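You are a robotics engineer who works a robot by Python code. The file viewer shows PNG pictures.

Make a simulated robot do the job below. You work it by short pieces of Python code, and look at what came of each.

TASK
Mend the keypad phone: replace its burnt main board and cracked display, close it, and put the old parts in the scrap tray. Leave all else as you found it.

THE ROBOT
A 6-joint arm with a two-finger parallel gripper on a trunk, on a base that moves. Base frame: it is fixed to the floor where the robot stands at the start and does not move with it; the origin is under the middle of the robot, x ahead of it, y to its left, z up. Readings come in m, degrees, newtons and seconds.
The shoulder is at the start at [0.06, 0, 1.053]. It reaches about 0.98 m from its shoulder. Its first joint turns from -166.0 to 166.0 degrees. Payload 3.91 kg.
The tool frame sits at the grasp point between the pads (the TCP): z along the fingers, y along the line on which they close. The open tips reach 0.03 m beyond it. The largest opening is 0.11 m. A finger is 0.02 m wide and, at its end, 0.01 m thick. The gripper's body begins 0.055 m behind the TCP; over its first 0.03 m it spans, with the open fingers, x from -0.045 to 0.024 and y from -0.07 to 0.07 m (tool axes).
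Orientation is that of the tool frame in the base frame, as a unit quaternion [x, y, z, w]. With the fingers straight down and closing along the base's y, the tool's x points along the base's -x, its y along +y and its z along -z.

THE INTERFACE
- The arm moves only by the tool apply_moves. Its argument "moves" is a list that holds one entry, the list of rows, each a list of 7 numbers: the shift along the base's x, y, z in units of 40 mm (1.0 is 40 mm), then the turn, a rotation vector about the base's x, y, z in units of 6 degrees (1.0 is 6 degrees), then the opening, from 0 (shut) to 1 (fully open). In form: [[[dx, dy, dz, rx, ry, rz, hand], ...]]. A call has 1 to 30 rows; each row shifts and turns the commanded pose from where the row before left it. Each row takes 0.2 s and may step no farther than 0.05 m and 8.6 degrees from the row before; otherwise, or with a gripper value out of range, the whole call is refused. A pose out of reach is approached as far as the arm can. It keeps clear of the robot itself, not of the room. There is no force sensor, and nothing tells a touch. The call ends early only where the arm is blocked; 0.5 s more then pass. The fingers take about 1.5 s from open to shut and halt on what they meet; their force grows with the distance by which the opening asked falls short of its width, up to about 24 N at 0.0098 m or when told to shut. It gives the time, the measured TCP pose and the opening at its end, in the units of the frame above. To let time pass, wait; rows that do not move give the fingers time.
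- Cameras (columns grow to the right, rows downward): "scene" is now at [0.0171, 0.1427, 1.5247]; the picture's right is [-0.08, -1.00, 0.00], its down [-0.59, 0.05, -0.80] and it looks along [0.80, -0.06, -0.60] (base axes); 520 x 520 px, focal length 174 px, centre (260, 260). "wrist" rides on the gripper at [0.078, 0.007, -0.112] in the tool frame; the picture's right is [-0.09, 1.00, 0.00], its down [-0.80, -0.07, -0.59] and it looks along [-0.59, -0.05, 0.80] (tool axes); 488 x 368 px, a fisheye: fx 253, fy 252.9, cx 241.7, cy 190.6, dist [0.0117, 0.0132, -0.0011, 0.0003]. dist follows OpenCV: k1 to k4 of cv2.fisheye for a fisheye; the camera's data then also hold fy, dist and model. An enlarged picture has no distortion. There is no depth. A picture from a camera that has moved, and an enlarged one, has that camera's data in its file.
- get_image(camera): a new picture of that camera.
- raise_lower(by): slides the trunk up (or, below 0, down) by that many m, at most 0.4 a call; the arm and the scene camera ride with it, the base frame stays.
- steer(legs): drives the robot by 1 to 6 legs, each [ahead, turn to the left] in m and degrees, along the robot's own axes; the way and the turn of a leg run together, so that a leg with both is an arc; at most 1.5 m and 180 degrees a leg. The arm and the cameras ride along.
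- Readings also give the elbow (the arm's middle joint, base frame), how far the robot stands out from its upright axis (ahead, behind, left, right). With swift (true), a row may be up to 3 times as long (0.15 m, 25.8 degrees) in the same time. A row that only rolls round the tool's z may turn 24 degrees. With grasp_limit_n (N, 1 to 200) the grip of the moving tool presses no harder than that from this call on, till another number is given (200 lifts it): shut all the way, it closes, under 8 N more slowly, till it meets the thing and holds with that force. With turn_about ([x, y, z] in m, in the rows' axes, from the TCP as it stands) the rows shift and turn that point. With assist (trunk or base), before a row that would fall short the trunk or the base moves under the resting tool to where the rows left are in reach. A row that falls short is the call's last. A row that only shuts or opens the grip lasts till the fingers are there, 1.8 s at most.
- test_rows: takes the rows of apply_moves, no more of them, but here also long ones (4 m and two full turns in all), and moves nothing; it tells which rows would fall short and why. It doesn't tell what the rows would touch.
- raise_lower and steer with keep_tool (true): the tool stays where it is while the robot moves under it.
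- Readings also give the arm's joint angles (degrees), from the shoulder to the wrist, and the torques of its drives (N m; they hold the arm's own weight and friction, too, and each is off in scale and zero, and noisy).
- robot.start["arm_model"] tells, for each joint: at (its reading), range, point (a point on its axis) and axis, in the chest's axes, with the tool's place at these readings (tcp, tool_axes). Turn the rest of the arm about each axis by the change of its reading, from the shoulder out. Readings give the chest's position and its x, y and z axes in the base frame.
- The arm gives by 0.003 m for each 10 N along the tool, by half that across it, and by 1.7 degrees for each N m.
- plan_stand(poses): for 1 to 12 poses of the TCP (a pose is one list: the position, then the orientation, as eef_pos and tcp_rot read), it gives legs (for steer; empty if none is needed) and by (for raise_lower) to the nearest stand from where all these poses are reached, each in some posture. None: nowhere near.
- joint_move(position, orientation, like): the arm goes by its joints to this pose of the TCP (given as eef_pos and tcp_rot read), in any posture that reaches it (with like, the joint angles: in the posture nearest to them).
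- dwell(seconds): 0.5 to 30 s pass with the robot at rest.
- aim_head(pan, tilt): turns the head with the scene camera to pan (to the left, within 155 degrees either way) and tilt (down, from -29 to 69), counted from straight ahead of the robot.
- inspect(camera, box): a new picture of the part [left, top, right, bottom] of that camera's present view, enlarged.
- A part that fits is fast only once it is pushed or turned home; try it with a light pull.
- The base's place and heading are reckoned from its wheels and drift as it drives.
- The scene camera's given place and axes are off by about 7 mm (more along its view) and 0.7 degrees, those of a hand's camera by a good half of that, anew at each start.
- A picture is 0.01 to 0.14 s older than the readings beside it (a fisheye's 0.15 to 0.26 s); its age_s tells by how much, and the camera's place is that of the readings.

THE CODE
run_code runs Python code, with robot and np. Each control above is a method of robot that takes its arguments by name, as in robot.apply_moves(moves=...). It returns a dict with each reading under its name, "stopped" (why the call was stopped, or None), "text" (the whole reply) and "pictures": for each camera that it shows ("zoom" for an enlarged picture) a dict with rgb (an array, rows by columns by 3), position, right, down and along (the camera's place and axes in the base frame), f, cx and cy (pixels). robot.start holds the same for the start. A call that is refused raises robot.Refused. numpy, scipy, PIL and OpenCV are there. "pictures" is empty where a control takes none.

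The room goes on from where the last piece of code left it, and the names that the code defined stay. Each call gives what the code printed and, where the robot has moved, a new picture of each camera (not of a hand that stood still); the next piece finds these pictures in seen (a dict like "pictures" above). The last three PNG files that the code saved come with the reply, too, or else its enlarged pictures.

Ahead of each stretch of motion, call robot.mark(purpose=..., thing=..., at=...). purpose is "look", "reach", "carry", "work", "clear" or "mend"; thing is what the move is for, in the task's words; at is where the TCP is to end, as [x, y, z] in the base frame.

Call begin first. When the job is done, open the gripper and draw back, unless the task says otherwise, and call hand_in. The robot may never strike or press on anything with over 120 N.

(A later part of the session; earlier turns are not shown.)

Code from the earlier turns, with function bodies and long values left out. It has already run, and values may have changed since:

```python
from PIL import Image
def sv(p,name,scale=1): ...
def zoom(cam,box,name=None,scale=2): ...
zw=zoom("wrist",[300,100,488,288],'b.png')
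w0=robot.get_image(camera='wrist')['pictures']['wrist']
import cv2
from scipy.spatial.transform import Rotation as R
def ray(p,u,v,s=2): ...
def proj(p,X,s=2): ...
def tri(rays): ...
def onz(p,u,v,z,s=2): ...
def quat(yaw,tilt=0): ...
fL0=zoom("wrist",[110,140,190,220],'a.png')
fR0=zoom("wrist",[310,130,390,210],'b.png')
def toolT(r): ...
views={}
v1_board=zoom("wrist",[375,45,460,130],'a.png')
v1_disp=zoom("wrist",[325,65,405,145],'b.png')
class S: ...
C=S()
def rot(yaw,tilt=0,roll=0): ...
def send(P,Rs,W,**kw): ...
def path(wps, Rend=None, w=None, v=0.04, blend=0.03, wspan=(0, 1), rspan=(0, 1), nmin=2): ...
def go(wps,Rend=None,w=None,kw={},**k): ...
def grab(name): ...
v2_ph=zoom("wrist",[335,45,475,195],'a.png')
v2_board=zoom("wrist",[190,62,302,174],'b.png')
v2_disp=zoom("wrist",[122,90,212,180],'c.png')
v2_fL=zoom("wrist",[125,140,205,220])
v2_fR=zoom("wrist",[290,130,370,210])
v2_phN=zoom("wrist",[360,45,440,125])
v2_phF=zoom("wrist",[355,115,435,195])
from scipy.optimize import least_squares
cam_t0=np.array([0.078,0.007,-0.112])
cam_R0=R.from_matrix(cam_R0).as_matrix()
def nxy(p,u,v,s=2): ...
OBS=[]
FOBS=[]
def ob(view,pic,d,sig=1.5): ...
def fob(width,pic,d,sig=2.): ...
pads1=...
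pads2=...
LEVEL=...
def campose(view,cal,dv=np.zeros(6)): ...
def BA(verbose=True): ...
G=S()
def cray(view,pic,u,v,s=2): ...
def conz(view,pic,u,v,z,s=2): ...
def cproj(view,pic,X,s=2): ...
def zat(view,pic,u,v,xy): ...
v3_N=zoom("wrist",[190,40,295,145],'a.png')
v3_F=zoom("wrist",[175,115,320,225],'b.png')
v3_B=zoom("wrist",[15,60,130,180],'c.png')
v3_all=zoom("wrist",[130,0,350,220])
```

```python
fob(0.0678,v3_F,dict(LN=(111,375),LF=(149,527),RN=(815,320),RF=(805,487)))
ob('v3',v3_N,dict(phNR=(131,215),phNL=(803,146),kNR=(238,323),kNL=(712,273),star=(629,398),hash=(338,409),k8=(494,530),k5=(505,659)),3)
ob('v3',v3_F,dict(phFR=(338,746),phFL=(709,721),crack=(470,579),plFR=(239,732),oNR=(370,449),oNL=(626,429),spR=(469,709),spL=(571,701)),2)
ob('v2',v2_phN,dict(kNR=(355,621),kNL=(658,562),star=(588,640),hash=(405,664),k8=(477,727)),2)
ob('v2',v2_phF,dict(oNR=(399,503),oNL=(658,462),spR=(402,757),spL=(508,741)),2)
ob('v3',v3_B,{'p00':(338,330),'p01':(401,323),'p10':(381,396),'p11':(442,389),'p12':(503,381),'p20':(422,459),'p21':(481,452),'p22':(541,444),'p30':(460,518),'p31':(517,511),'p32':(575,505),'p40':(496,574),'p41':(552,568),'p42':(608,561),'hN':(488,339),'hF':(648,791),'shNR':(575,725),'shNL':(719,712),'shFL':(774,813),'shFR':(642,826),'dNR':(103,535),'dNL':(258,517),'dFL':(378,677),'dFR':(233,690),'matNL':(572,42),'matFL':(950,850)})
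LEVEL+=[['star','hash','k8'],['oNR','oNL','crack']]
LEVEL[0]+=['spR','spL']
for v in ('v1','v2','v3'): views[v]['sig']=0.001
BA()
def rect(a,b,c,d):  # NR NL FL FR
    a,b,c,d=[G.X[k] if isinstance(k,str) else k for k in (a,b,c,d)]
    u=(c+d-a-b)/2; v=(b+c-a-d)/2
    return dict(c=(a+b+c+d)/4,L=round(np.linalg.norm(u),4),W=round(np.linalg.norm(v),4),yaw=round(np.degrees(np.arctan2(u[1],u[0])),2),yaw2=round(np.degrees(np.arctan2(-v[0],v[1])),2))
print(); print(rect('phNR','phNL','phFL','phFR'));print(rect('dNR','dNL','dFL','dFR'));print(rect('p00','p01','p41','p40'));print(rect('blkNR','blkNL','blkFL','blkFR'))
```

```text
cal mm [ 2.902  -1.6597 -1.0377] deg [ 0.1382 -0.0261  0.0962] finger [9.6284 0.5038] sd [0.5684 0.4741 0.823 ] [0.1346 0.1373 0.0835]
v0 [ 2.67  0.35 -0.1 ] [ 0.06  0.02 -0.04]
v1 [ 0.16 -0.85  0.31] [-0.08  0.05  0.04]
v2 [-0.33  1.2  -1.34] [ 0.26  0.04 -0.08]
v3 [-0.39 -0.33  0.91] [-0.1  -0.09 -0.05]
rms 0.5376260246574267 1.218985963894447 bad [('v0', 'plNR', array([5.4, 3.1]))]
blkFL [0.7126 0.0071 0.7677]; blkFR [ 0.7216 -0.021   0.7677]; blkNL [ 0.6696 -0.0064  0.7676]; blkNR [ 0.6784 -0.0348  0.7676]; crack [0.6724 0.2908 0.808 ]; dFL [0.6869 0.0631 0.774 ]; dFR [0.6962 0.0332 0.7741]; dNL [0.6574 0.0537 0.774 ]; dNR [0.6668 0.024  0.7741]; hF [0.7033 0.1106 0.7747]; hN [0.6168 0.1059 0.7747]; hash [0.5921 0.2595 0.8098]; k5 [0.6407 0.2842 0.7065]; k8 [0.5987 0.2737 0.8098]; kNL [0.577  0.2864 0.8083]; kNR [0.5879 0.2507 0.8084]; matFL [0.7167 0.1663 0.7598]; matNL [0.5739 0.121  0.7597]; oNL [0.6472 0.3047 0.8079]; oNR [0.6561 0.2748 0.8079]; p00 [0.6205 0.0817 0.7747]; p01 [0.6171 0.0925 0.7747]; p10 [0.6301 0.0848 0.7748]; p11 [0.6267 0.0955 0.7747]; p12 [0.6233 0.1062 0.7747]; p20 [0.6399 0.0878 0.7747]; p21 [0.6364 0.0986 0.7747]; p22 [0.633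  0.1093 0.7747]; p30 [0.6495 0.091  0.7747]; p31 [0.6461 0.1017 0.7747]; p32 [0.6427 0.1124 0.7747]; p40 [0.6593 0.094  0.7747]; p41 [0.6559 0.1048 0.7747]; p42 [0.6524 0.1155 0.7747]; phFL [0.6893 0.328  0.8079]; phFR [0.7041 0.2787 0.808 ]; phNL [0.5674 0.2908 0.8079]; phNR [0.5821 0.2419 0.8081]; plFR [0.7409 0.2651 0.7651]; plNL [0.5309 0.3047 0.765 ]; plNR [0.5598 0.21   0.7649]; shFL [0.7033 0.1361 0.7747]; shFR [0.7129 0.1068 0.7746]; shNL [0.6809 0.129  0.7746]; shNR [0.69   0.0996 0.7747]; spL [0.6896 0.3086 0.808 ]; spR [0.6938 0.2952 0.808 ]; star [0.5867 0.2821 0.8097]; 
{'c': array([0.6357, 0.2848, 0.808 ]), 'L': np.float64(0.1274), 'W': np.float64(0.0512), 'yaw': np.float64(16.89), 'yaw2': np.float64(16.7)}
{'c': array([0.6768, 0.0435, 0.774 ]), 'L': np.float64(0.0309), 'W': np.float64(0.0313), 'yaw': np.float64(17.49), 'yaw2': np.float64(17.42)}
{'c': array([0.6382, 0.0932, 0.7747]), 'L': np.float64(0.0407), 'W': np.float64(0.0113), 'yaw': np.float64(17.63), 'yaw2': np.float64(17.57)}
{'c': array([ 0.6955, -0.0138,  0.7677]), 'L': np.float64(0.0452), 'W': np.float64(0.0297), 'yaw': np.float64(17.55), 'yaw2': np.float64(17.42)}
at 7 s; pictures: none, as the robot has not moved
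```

```python
OBS[:]=[o for o in OBS if o[1]!='k5' and not (o[0]=='v0' and o[1]=='plNR')]
PH=np.array([0.6361,0.2850]); YAW=16.85
robot.mark(purpose="reach",thing="keypad phone's front cover",at=[*PH,0.8285])
go([[*PH,0.85],[*PH,0.8285]],rot(YAW),0.062,v=0.012)
w=grab('v4')
v4_F=zoom("wrist",[160,100,330,240],'a.png')
v4_N=zoom("wrist",[170,0,310,140],'b.png')
```

```text
t 8.2 stopped None cmd [0.6361 0.285  0.8285] err mm [-1.7 -0.2  0. ] rot err [ 0.11  0.02 -0.3 ] w 0.0625 tq [0.89, -17.95, -0.36, -5.5, -0.25, -0.32, 0.1] chest [0.1891, 0.0008, 1.053]
cam in cmd tool [ 0.0802  0.007  -0.1106] [-0.0929  0.9957  0.0016] [-0.5928 -0.0565  0.8034]
at 8 s; pictures: scene, wrist, a.png, b.png
```

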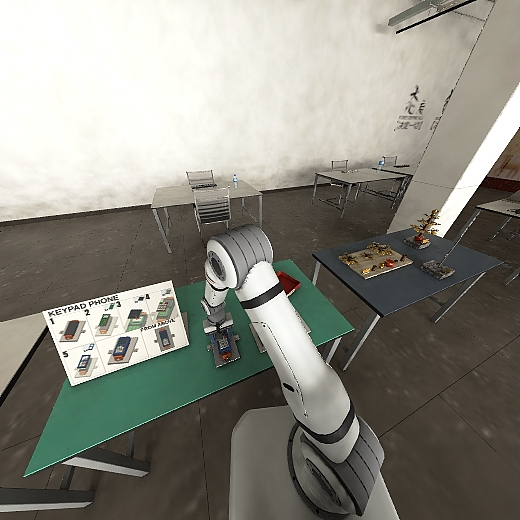

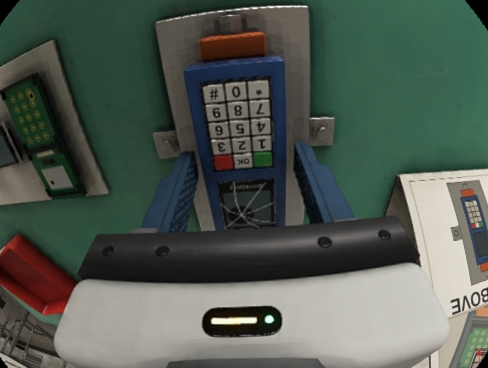

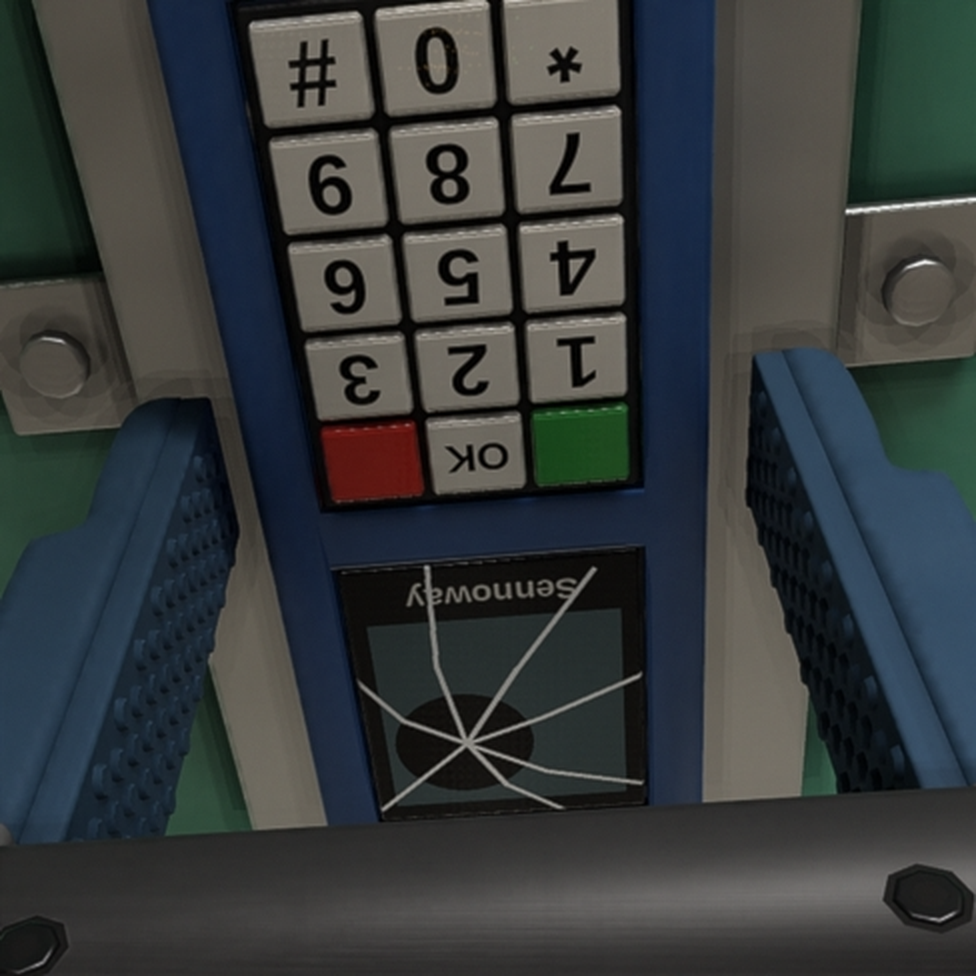

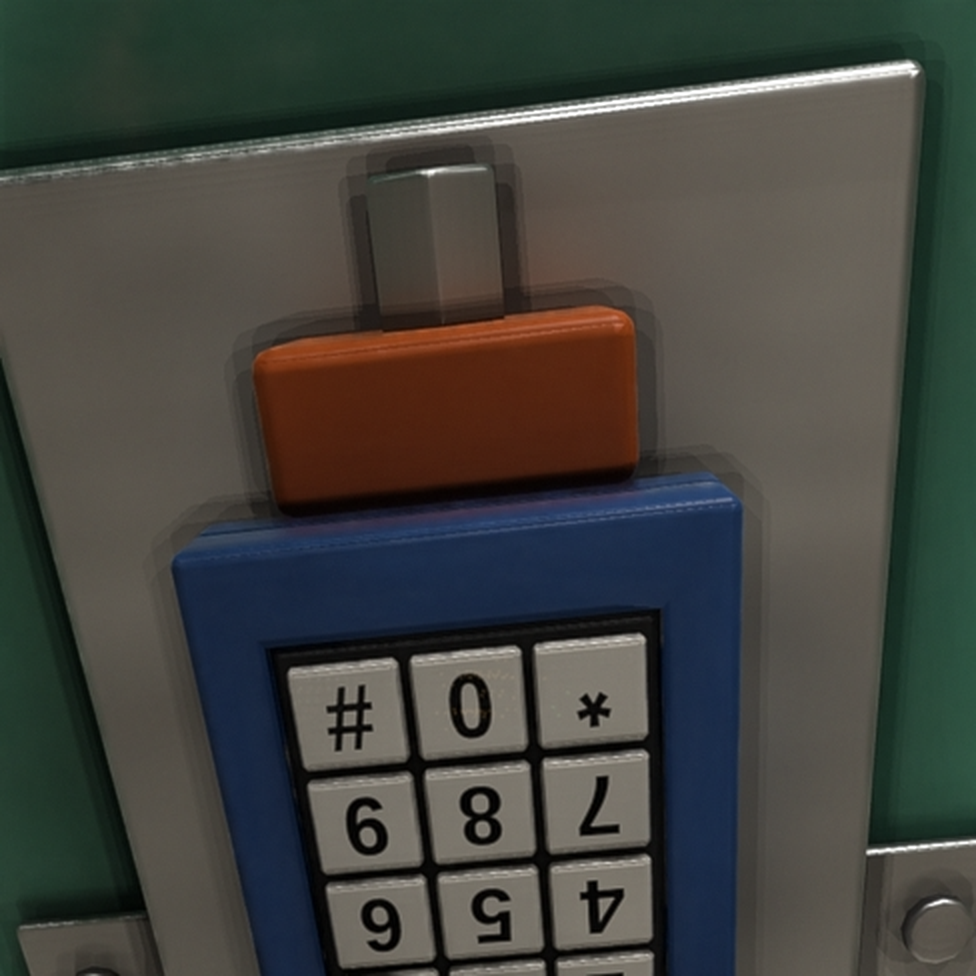

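```python
import os,glob
def tiles(name,x0=130,y0=0,nx=3,ny=3,sz=82,step=76):
    T=[]
    for j in range(ny):
        for i in range(nx):
            T.append(zoom("wrist",[x0+i*step,y0+j*step,x0+i*step+sz,y0+j*step+sz]))
    views[name].setdefault('T',[]).extend(T)
def sample(view,Xw,pose=None):
    c,Rc=pose if pose is not None else campose(view,G.cal,G.dv.get(view,np.zeros(6)))
    q=(Xw-c)@Rc; x=q[...,0]/q[...,2]; y=q[...,1]/q[...,2]
    out=np.zeros(Xw.shape[:-1]+(3,),np.uint8); best=np.full(Xw.shape[:-1],-1.0)
    w=views[view]['w']; r=np.hypot(x,y); th=np.arctan(r); k=w['dist']; thd=th*(1+k[0]*th**2+k[1]*th**4+k[2]*th**6+k[3]*th**8)
    out[:]=cv2.remap(w['rgb'],(w['cx']+w['f']*x*thd/r-0.5).astype('f4'),(w['cy']+w['fy']*y*thd/r-0.5).astype('f4'),cv2.INTER_CUBIC)
    for t in views[view].get('T',[]):
        u=t['cx']+t['f']*x-0.5; v=t['cy']+t['f']*y-0.5; H,W=t['rgb'].shape[:2]
        m=np.minimum(np.minimum(u,W-1-u),np.minimum(v,H-1-v)); sc=np.where(m>1,t['f']*(1+np.minimum(m,20)/40),-1)
        im=cv2.remap(t['rgb'],u.astype('f4'),v.astype('f4'),cv2.INTER_CUBIC)
        k=sc>np.maximum(best,0); out[k]=im[k]; best[k]=sc[k]
    return out
def frame(c,yaw):
    a=np.radians(yaw); return np.array([c[0],c[1],0.]),np.array([np.cos(a),np.sin(a),0]),np.array([-np.sin(a),np.cos(a),0])
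def ortho(view,z,c,yaw,ur=(-70,70),vr=(-35,35),k=8,grid=10,gain=1.6,pose=None):
    # picture: u (ahead, mm) to the right, v (left, mm) upward
    o,eu,ev=frame(c,yaw)
    U=(ur[0]+(np.arange(int((ur[1]-ur[0])*k))+0.5)/k)/1000; V=(vr[1]-(np.arange(int((vr[1]-vr[0])*k))+0.5)/k)/1000
    X=o+U[None,:,None]*eu+V[:,None,None]*ev+np.array([0,0,z])
    im=sample(view,X,pose); im=np.clip(255*(im/255.)**(1/gain),0,255).astype(np.uint8).copy()
    if grid:
        for u in range(int(np.ceil(ur[0]/grid))*grid,int(ur[1])+1,grid):
            x=int(round((u-ur[0])*k)); cv2.putText(im,str(u),(x+2,12),0,0.4,(255,255,0),1)
            for v in range(int(np.ceil(vr[0]/grid))*grid,int(vr[1])+1,grid):
                y=int(round((vr[1]-v)*k)); cv2.drawMarker(im,(x,y),(255,255,0),cv2.MARKER_CROSS,7,1)
                if u==int(np.ceil(ur[0]/grid))*grid: cv2.putText(im,str(v),(2,y-3),0,0.4,(255,255,0),1)
    return im
def save(im,n): Image.fromarray(im).save(n)
tiles('v4')
views['v3']['T']=[v3_N,v3_F,v3_B,v3_all]; views['v2']['T']=[v2_board,v2_disp,v2_phN,v2_phF,v2_ph]; views['v1']['T']=[v1_board,v1_disp]
fob(0.0625,v4_F,dict(LN=(210,398),LF=(239,531),RN=(753,352),RF=(746,497)),2)
ob('v4',v4_F,dict(crack=(468,743),oNR=(367,626),oNL=(622,607),star=(564,63),hash=(312,73),k8=(448,173)),1.5)
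ob('v4',v4_N,dict(phNR=(173,561),phNL=(742,503),kNR=(266,648),kNL=(664,608),plNL=(921,68)),3)
views['v4']['sig']=0.001
BA(False)
print(rect('phNR','phNL','phFL','phFR'))
print('tip z',C.p[2]+G.dv['v4'][2]-0.03,'tcp',C.p+G.dv['v4'][:3])
save(np.vstack([ortho('v3',0.808,PH,YAW),ortho('v4',0.808,PH,YAW)]),'a.png')
```

```text
cal mm [ 3.4751 -1.8421 -1.7698] deg [ 0.0742 -0.072   0.072 ] finger [9.6905 0.7905] sd [0.5053 0.4423 0.6994] [0.1259 0.1318 0.0788]
v0 [ 3.1   0.55 -0.18] [ 0.06 -0.02 -0.03]
v1 [ 0.42 -0.74  0.38] [-0.04  0.04  0.05]
v2 [-0.08  1.26 -0.73] [ 0.26  0.04 -0.08]
v3 [-0.17 -0.49  1.87] [-0.09 -0.08 -0.04]
v4 [-0.84 -0.03 -1.16] [ 0.02  0.04 -0.11]
rms 0.3665772441777737 1.1567815771817724 bad []
{'c': array([0.6354, 0.2846, 0.81  ]), 'L': np.float64(0.1272), 'W': np.float64(0.0512), 'yaw': np.float64(16.94), 'yaw2': np.float64(16.72)}
tip z 0.7973401053539211 tcp [0.6353 0.285  0.8273]
at 8 s; pictures: a.png
```

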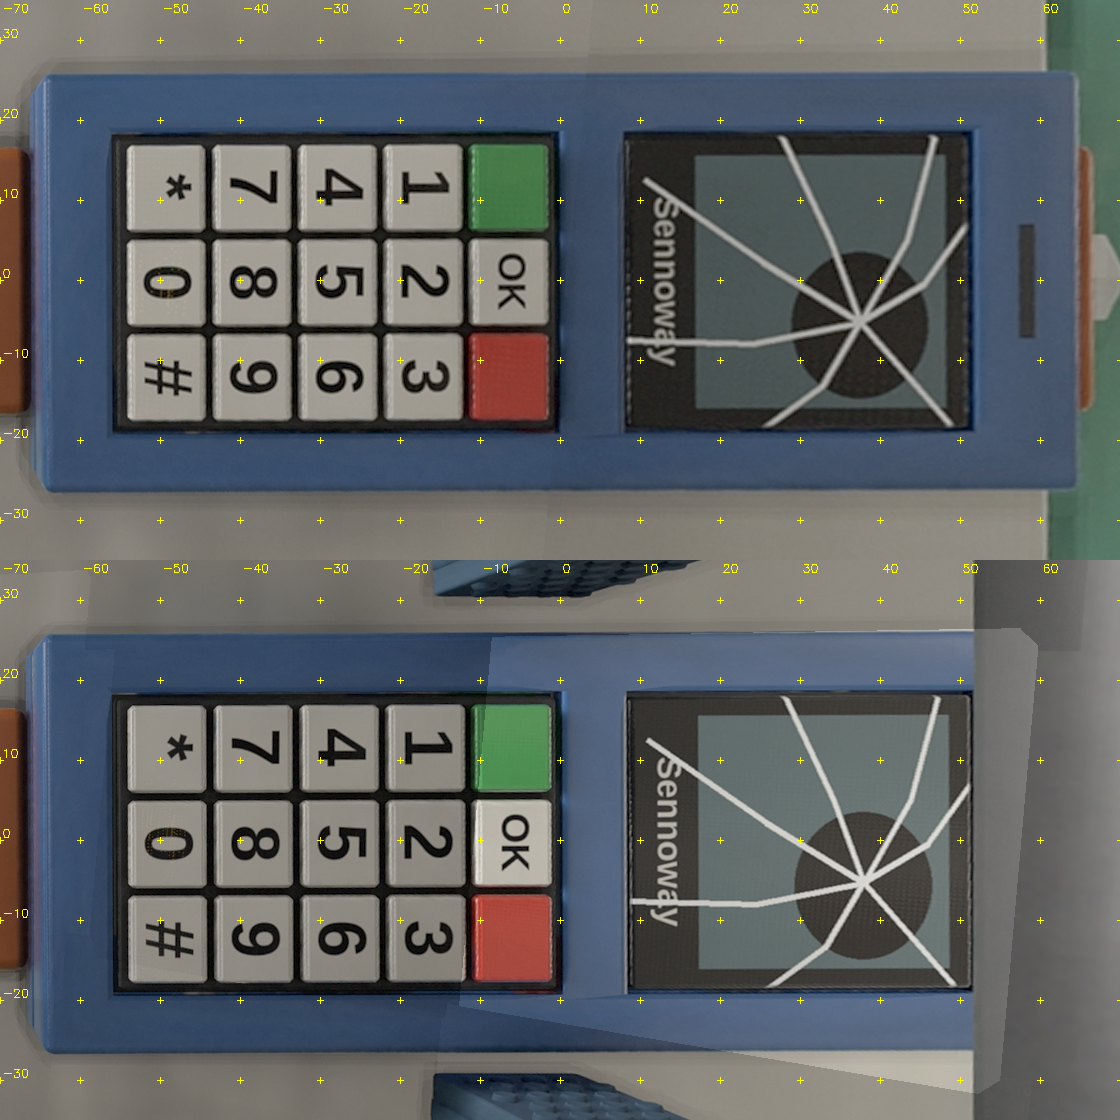

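```python
print(v4_F['age_s'],views['v4']['T'][0]['age_s'],views['v4']['T'][-1]['age_s'],v3_N['age_s'],views['v3']['w']['age_s'])
r=robot.dwell(seconds=0.5); print(r['text'])
v4b_F=zoom("wrist",[160,100,330,240])
def flow(a,b):
    sift=cv2.SIFT_create(); ka,da=sift.detectAndCompute(cv2.cvtColor(a['rgb'],cv2.COLOR_RGB2GRAY),None); kb,db=sift.detectAndCompute(cv2.cvtColor(b['rgb'],cv2.COLOR_RGB2GRAY),None)
    m=[x for x,y in cv2.BFMatcher().knnMatch(da,db,k=2) if x.distance<0.7*y.distance]
    A=np.array([ka[x.queryIdx].pt for x in m]);B=np.array([kb[x.trainIdx].pt for x in m])
    return A,B
A,B=flow(v4_F,v4b_F); k=(A[:,0]>120)&(A[:,0]<340)&(A[:,1]<400)
print(k.sum(),np.median(B[k]-A[k],axis=0),cv2.estimateAffinePartial2D(A[k],B[k])[0])
print(v4_F['position'],v4b_F['position'])
```

```text
0.199 0.199 0.199 0.202 0.202
time_s: 8.7
eef_pos: [0.6346, 0.2848, 0.828]
tcp_rot: [-0.144, 0.99, 0.001, 0.0]
width: 0.0625
joint angles: [-36.4, 38.0, 0.0, 114.8, -0.1, 27.1, 19.9]
joint torques: [0.34, -19.37, -0.58, -5.9, -0.28, -0.2, 0.1]
elbow: [0.4679, 0.1636, 1.3474]
trunk travel left (down, up): [-0.478, 0.132]
robot x, y, heading: [0.1893, 0.0012, -0.2]
stands out: [0.505, 0.26, 0.344, 0.263]
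chest position: [0.1892, 0.0008, 1.053]
chest axes: [[1.0, -0.0007, -0.0001], [0.0007, 1.0, -0.0001], [0.0001, 0.0001, 1.0]]
head pan, tilt: [-4.5, 36.6]
335 [-0.3983  0.2854] [[ 1.0022  0.0001 -0.9729]
 [-0.0001  1.0022 -0.0123]]
[0.5573 0.2684 0.9391] [0.5575 0.2683 0.9386]
at 9 s; pictures: scene, wrist, 056_zoom.png
```

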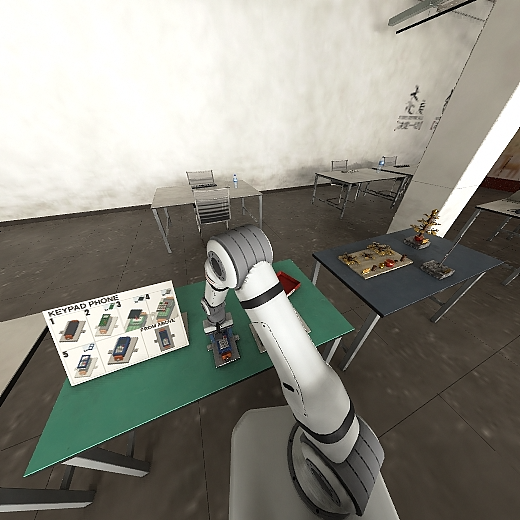

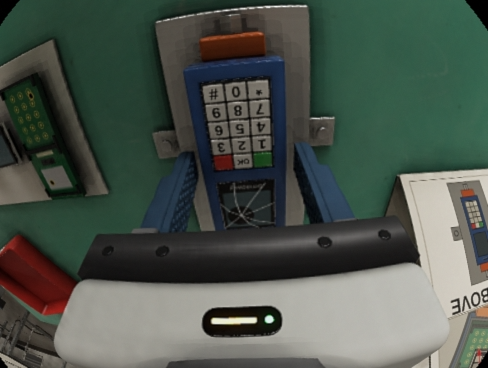

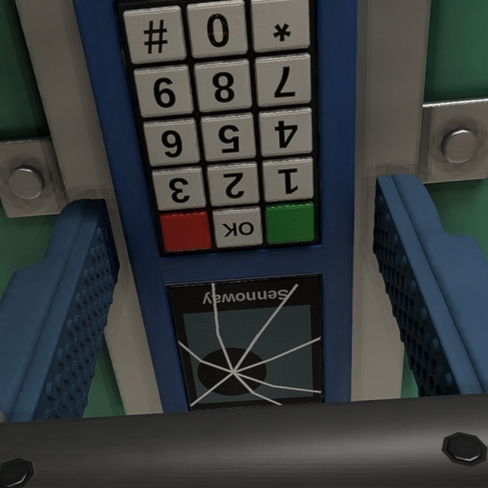

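```python
def hold(n,w=None,**kw):
    w=C.w if w is None else w
    return send([C.p.copy()]*n,[C.R]*n,[w]*n,**kw)
robot.mark(purpose="reach",thing="keypad phone's front cover",at=[*PH,0.8315])
q=np.array([*PH,0.8315])
send([q,q,q],[C.R]*3,[0.058,0.0,0.0])
w=grab('v5'); tiles('v5')
v5_F=zoom("wrist",[170,110,320,240],'a.png')
v5_L=zoom("wrist",[175,140,235,200],'b.png')
v5_R=zoom("wrist",[265,135,325,195],'c.png')
```

```text
t 9.7 stopped None cmd [0.6361 0.285  0.8315] err mm [-2.5 -0.5  0.4] rot err [-0.11 -0.02  0.06] w 0.0511 tq [0.46, -18.04, -0.08, -5.02, -0.25, -0.29, 0.07] chest [0.1891, 0.0007, 1.053]
cam in cmd tool [ 0.0785  0.0062 -0.111 ] [-0.0894  0.9961  0.0011] [-0.5921 -0.054   0.8041]
at 10 s; pictures: scene, wrist, a.png, b.png, c.png
```

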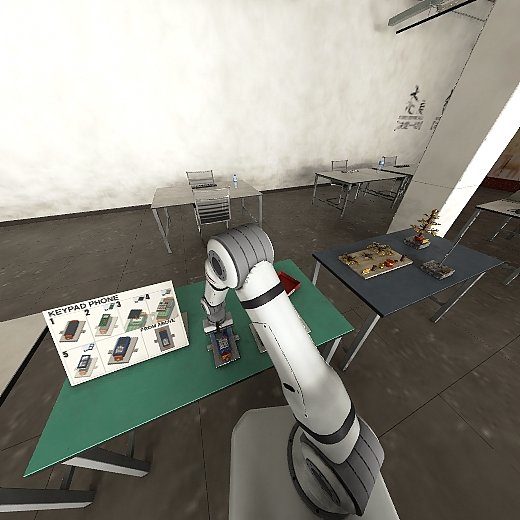

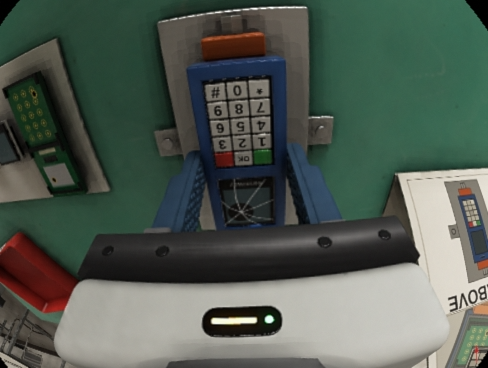

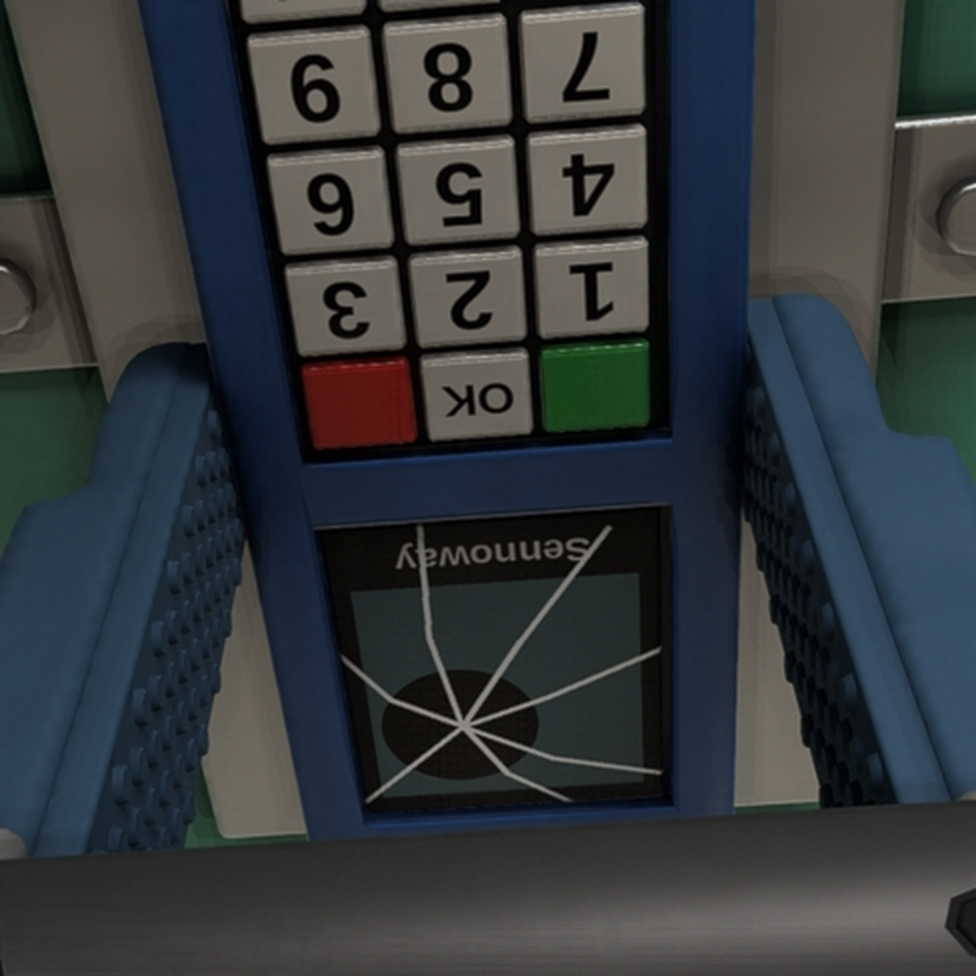

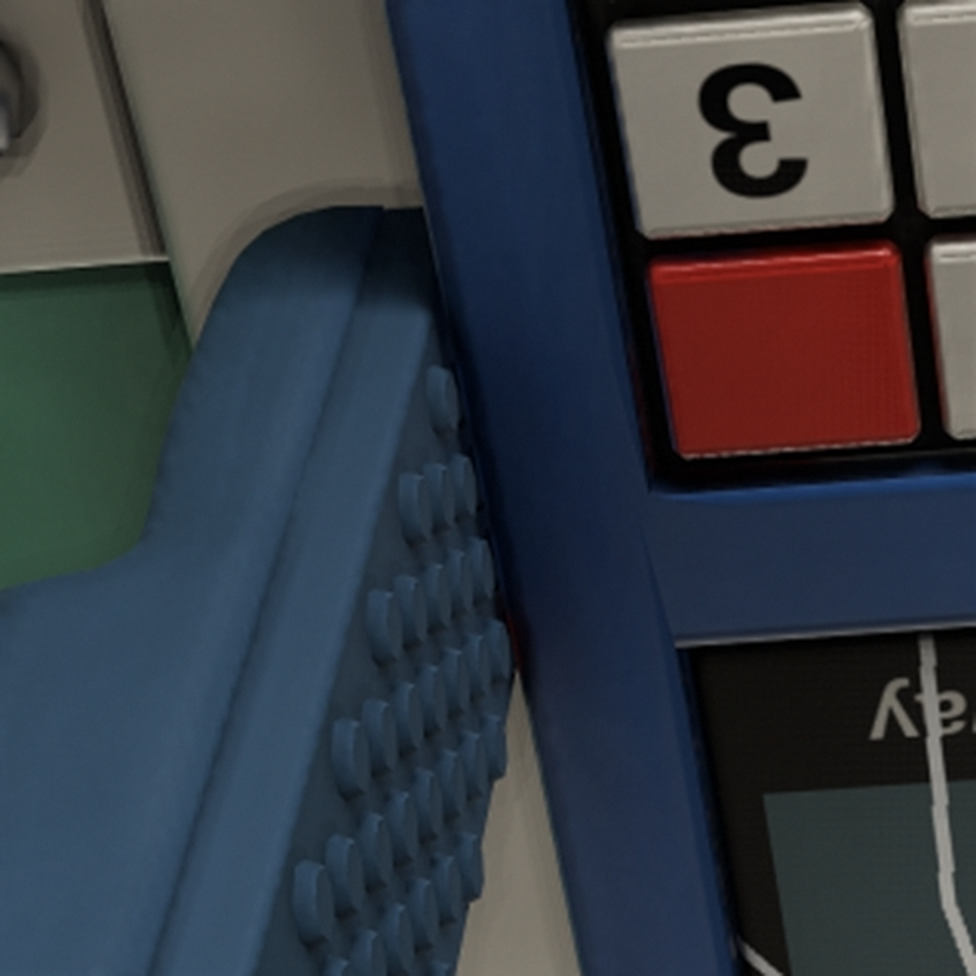

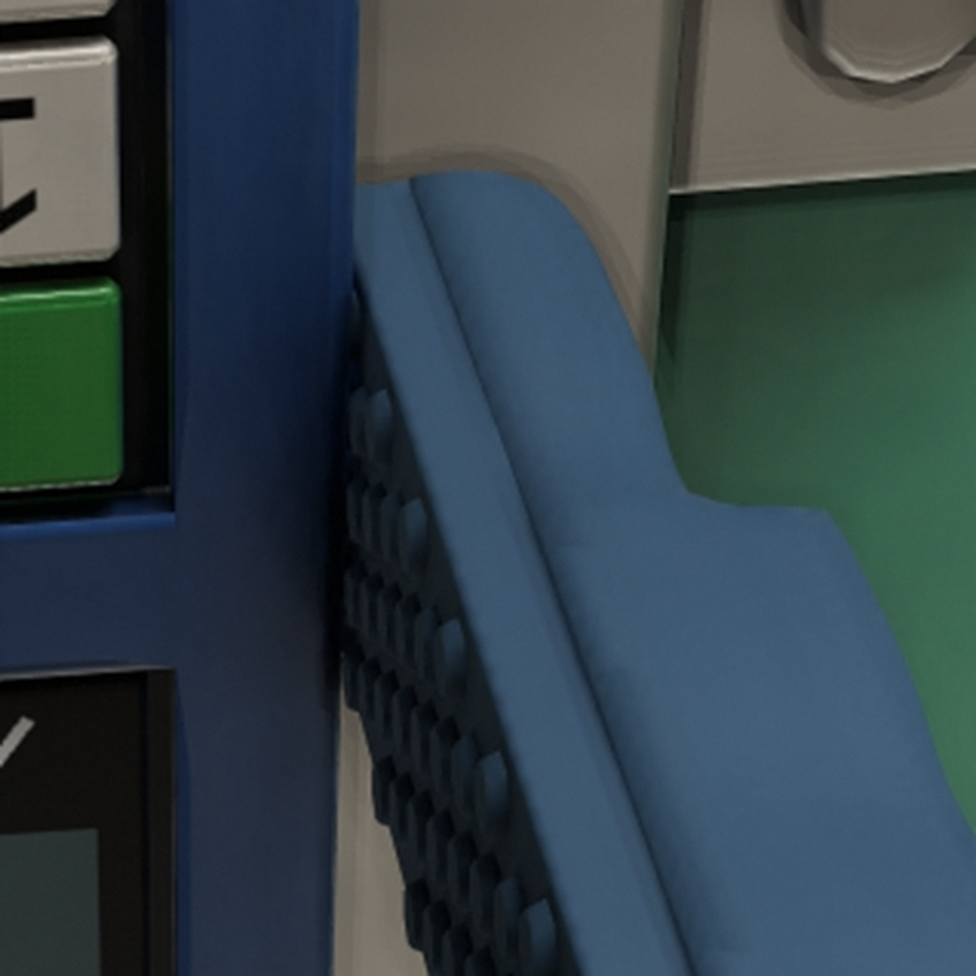

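```python
def goh(wps,Rend=None,w=None,n=1,kw={},**k):
    P,Rs,W=path(wps,Rend,w,**k)
    n=min(n,30-len(P))
    return send(P+[P[-1]]*n,Rs+[Rs[-1]]*n,W+[W[-1]]*n,**kw)
robot.mark(purpose="work",thing="keypad phone's front cover",at=[*PH,0.87])
goh([[*PH,0.87]],v=0.008)
w=grab('v6'); tiles('v6')
v6_A=zoom("wrist",[130,10,350,230],'a.png')
s6=zoom("scene",[195,315,255,375],'b.png')
```

```text
t 11.6 stopped None cmd [0.6361 0.285  0.87  ] err mm [-1.8  1.  -1.3] rot err [-0.11 -0.02  0.06] w 0.0511 tq [0.52, -16.89, -0.31, -6.84, -0.28, -0.22, 0.06] chest [0.1891, 0.0007, 1.053]
cam in cmd tool [ 0.0784  0.0065 -0.1108] [-0.0877  0.9961  0.0001] [-0.5925 -0.0522  0.8039]
at 12 s; pictures: scene, wrist, a.png, b.png
```

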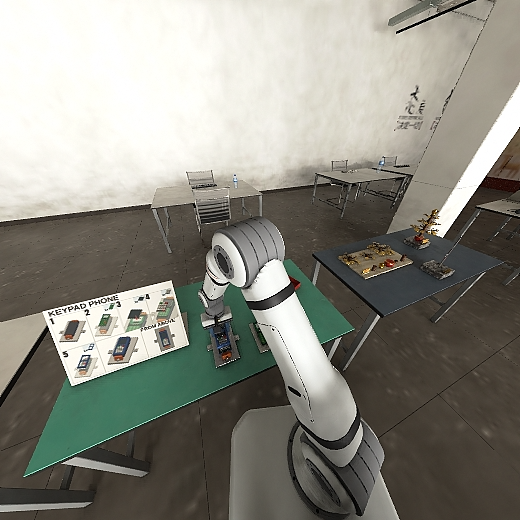

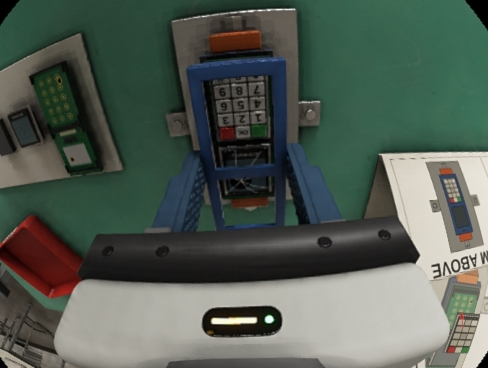

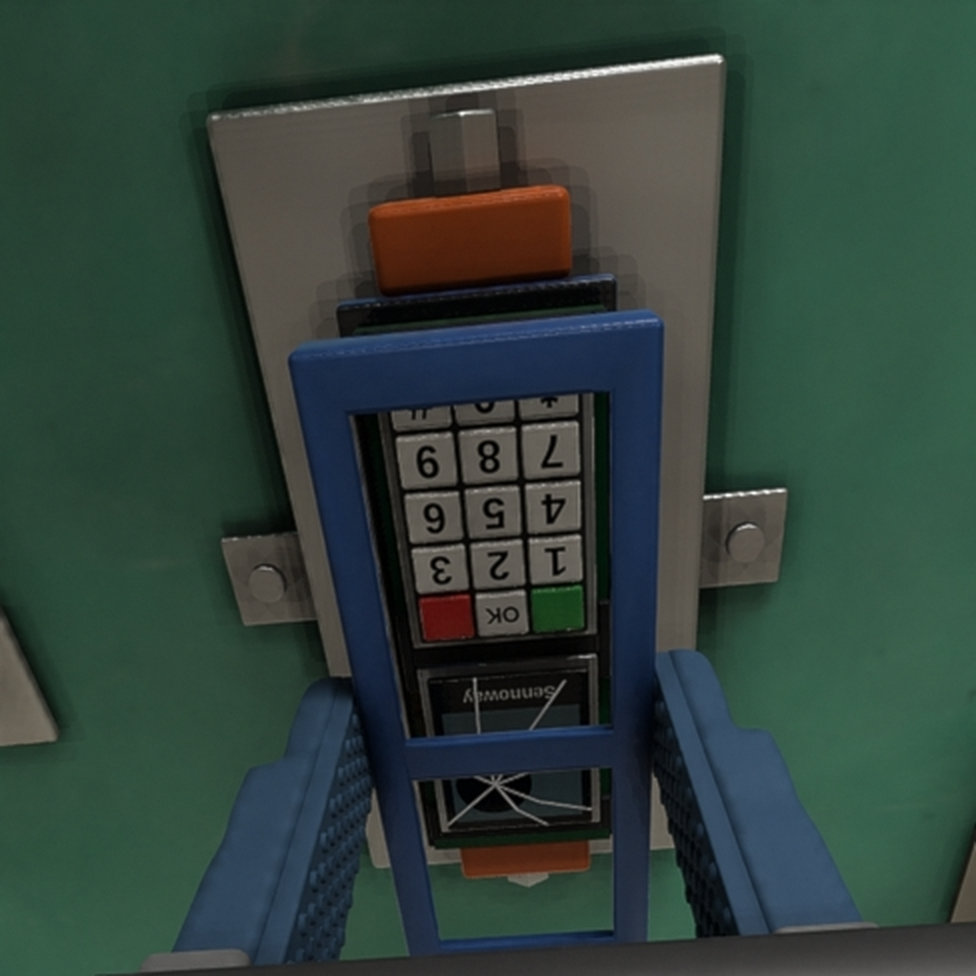

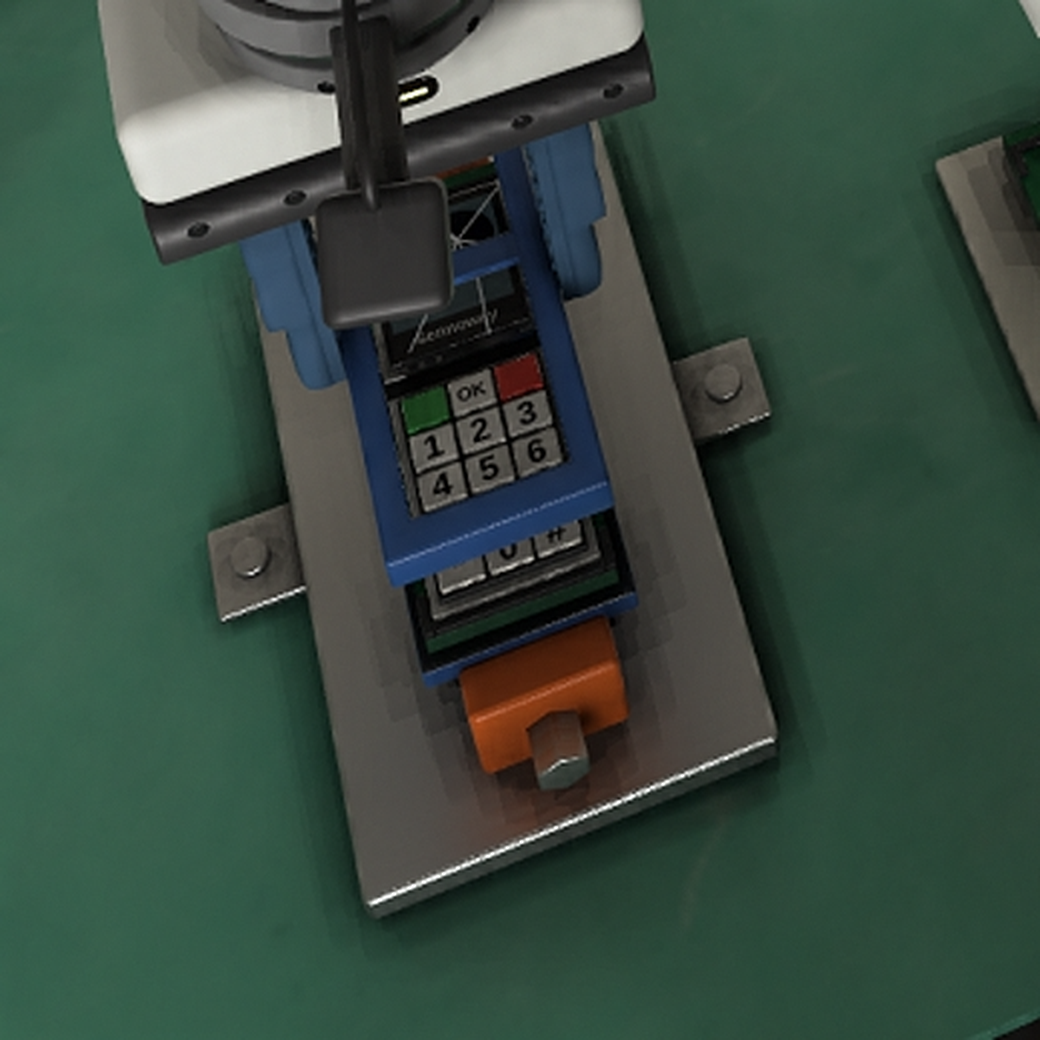

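```python
views['v6']['sig']=0.001
for v in ('v2','v3'): views[v]['sig']=0.0015
ob('v6',v6_A,dict(plNR=(210,120),plNL=(723,59),crack=(496,781),k8=(489,457)),2)
v6_B=zoom("wrist",[15,60,130,180],'a.png')
BA(False)
zc=G.X['phNR'][2]
cov={k:conz('v4',v4_F,*q,zc) for k,q in dict(kFR=(323,513),kFL=(644,490),wNR=(333,570),wNL=(647,545)).items()}
cov.update({k:conz('v4',v4_N,*q,zc) for k,q in dict(phNR=(173,561),phNL=(742,503),kNR=(266,648),kNL=(664,608)).items()})
def pnp_shift(view,pic,picks,model,dof=6):
    ks=list(picks); M=np.array([model[k] for k in ks]); c=M.mean(0); uv=np.array([picks[k] for k in ks],float)
    def f(x):
        rv=np.r_[x[4:6],x[3]] if dof==6 else np.r_[0,0,x[3]]
        return (cproj(view,pic,(M-c)@R.from_rotvec(rv).as_matrix().T+c+x[:3])-uv).ravel()
    s=least_squares(f,np.zeros(dof),x_scale=1e-3); print('shift mm',s.x[:3]*1000,'rot deg(z,x,y)',np.degrees(s.x[3:]),'rms',np.sqrt((s.fun**2).mean()))
    return s.x
x=pnp_shift('v6',v6_A,dict(kNR=(345,411),kNL=(613,390),phNR=(289,355),phNL=(663,315),kFR=(407,741),kFL=(613,726),wNR=(412,780),wNL=(613,766)),cov,4)
print('top z',zc,'tcp z',0.87+G.dv['v6'][2],'mat',G.X['matNL'],G.X['matFL'],'blk',G.X['blkNR'])
for q in [(67,107),(112,196)]: print(conz('v2',views['v2']['w'],0,0,0.76) if 0 else '',end='')
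save(ortho('v2',G.X['matNL'][2],G.X['matNL'],17.5,ur=(-20,170),vr=(-280,20),k=3.5,grid=20),'b.png')
save(ortho('v1',G.X['matNL'][2],G.X['matNL'],17.5,ur=(-20,170),vr=(-280,20),k=3.5,grid=20),'c.png')
```

```text
cal mm [ 3.5128 -1.9531 -1.7614] deg [ 0.0417 -0.0849  0.057 ] finger [9.6919 0.7918] sd [0.5031 0.4313 0.6992] [0.1226 0.1302 0.0776]
v0 [ 3.27  0.78 -0.2 ] [ 0.06 -0.01 -0.04]
v1 [ 0.46 -0.54  0.35] [-0.03  0.05  0.04]
v2 [-0.03  1.37 -0.56] [ 0.26  0.04 -0.09]
v3 [-0.15 -0.5   2.23] [-0.08 -0.07 -0.05]
v4 [-0.79 -0.01 -0.81] [ 0.02  0.05 -0.12]
v6 [-0.27 -0.   -0.1 ] [ 0.02 -0.04  0.04]
rms 0.36787100611562973 1.159562963147602 bad []
shift mm [-0.2546  0.4275 39.724 ] rot deg(z,x,y) [-0.2157] rms 1.7893756147109185
top z 0.8105674282660164 tcp z 0.8699036697614658 mat [0.5738 0.1212 0.762 ] [0.7162 0.1665 0.7621] blk [ 0.6781 -0.0342  0.7697]
at 12 s; pictures: a.png, b.png, c.png
```

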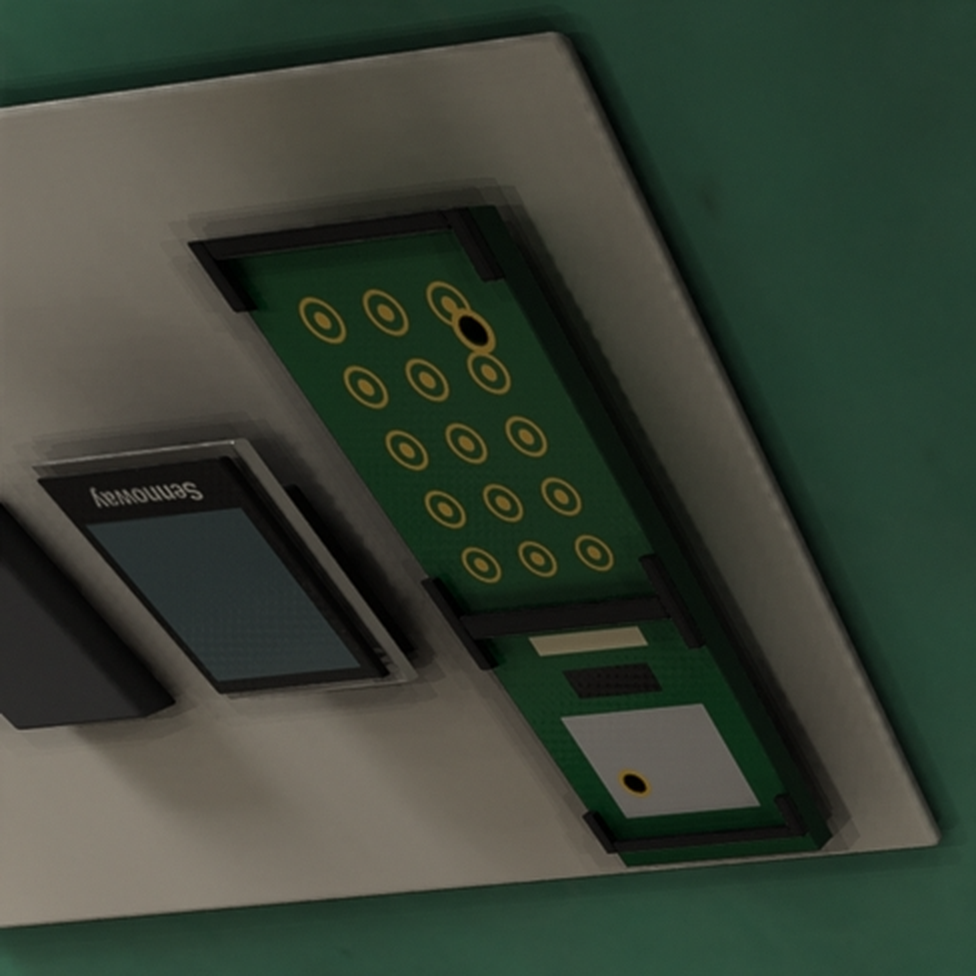

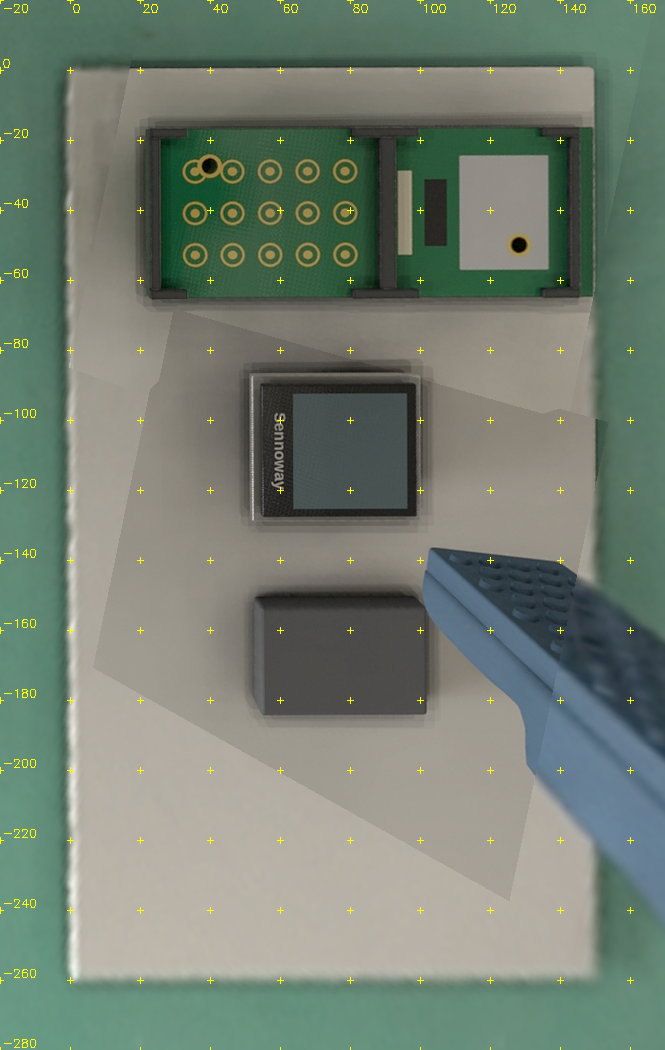

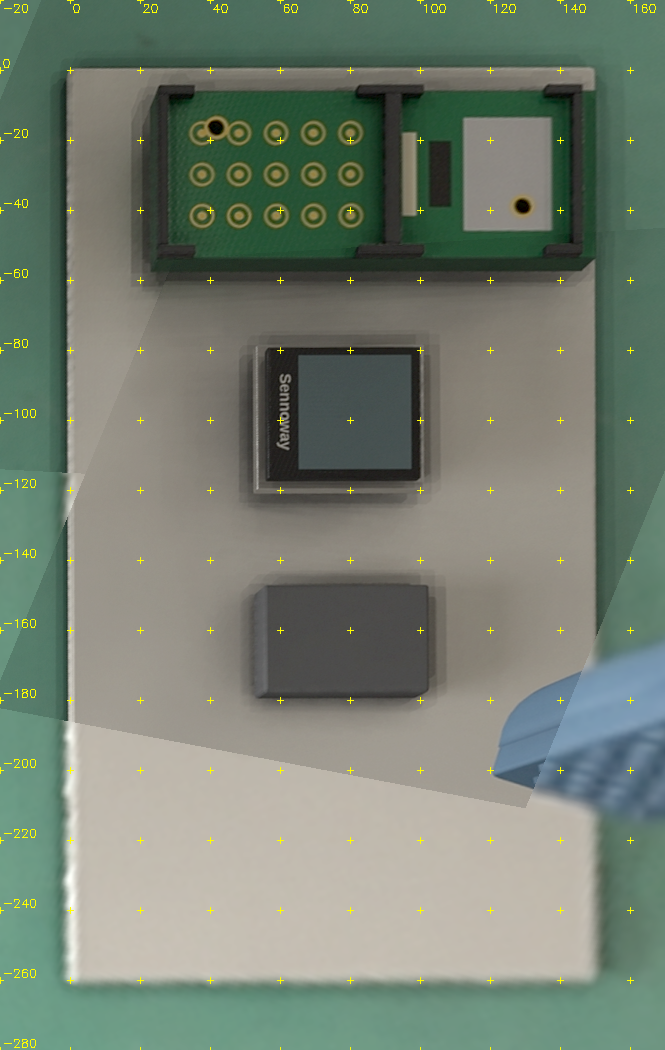

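```python
ob('v6',v6_B,{'p00':(323,320),'p01':(386,312),'p10':(366,387),'p11':(427,380),'p12':(489,372),'p20':(407,450),'p21':(466,443),'p22':(526,436),'p30':(445,509),'p31':(502,502),'p32':(561,496),'p40':(481,565),'p41':(537,559),'p42':(594,552),'hN':(473,329),'hF':(634,783),'shNR':(561,716),'shNL':(704,703),'shFL':(760,805),'shFR':(628,817),'dNR':(87,524),'dNL':(242,507),'dFL':(363,667),'dFR':(218,680)})
mo,mu,mv=frame(G.X['matNL'],17.5)
COV=(mo+0.075*mu-0.231*mv)[:2]; print(COV)
robot.mark(purpose="carry",thing="keypad phone's front cover",at=[*COV,0.7937])
P,Rs,W=path([[*COV,0.86],[*COV,0.803]],rot(17.5),blend=0.05)
P+=[np.array([*COV,z]) for z in (0.798,0.7952,0.7937,0.7937)]; Rs+=[Rs[-1]]*4; W+=[0]*4
send(P,Rs,W)
w=grab('v7'); tiles('v7')
v7_A=zoom("wrist",[130,10,350,230],'a.png')
v7_B=zoom("wrist",[290,40,488,230],'b.png')
```

```text
[ 0.7147 -0.0765]
t 15.3 stopped None cmd [ 0.7147 -0.0765  0.7937] err mm [-1.  -1.   1.4] rot err [ 0.    0.   -0.25] w 0.0511 tq [-0.01, -17.06, -0.05, -5.07, -0.22, -0.4, 0.11] chest [0.189, 0.0007, 1.0531]
cam in cmd tool [ 0.0783  0.006  -0.1131] [-0.0915  0.9958  0.0035] [-0.5912 -0.057   0.8045]
at 15 s; pictures: scene, wrist, a.png, b.png
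```

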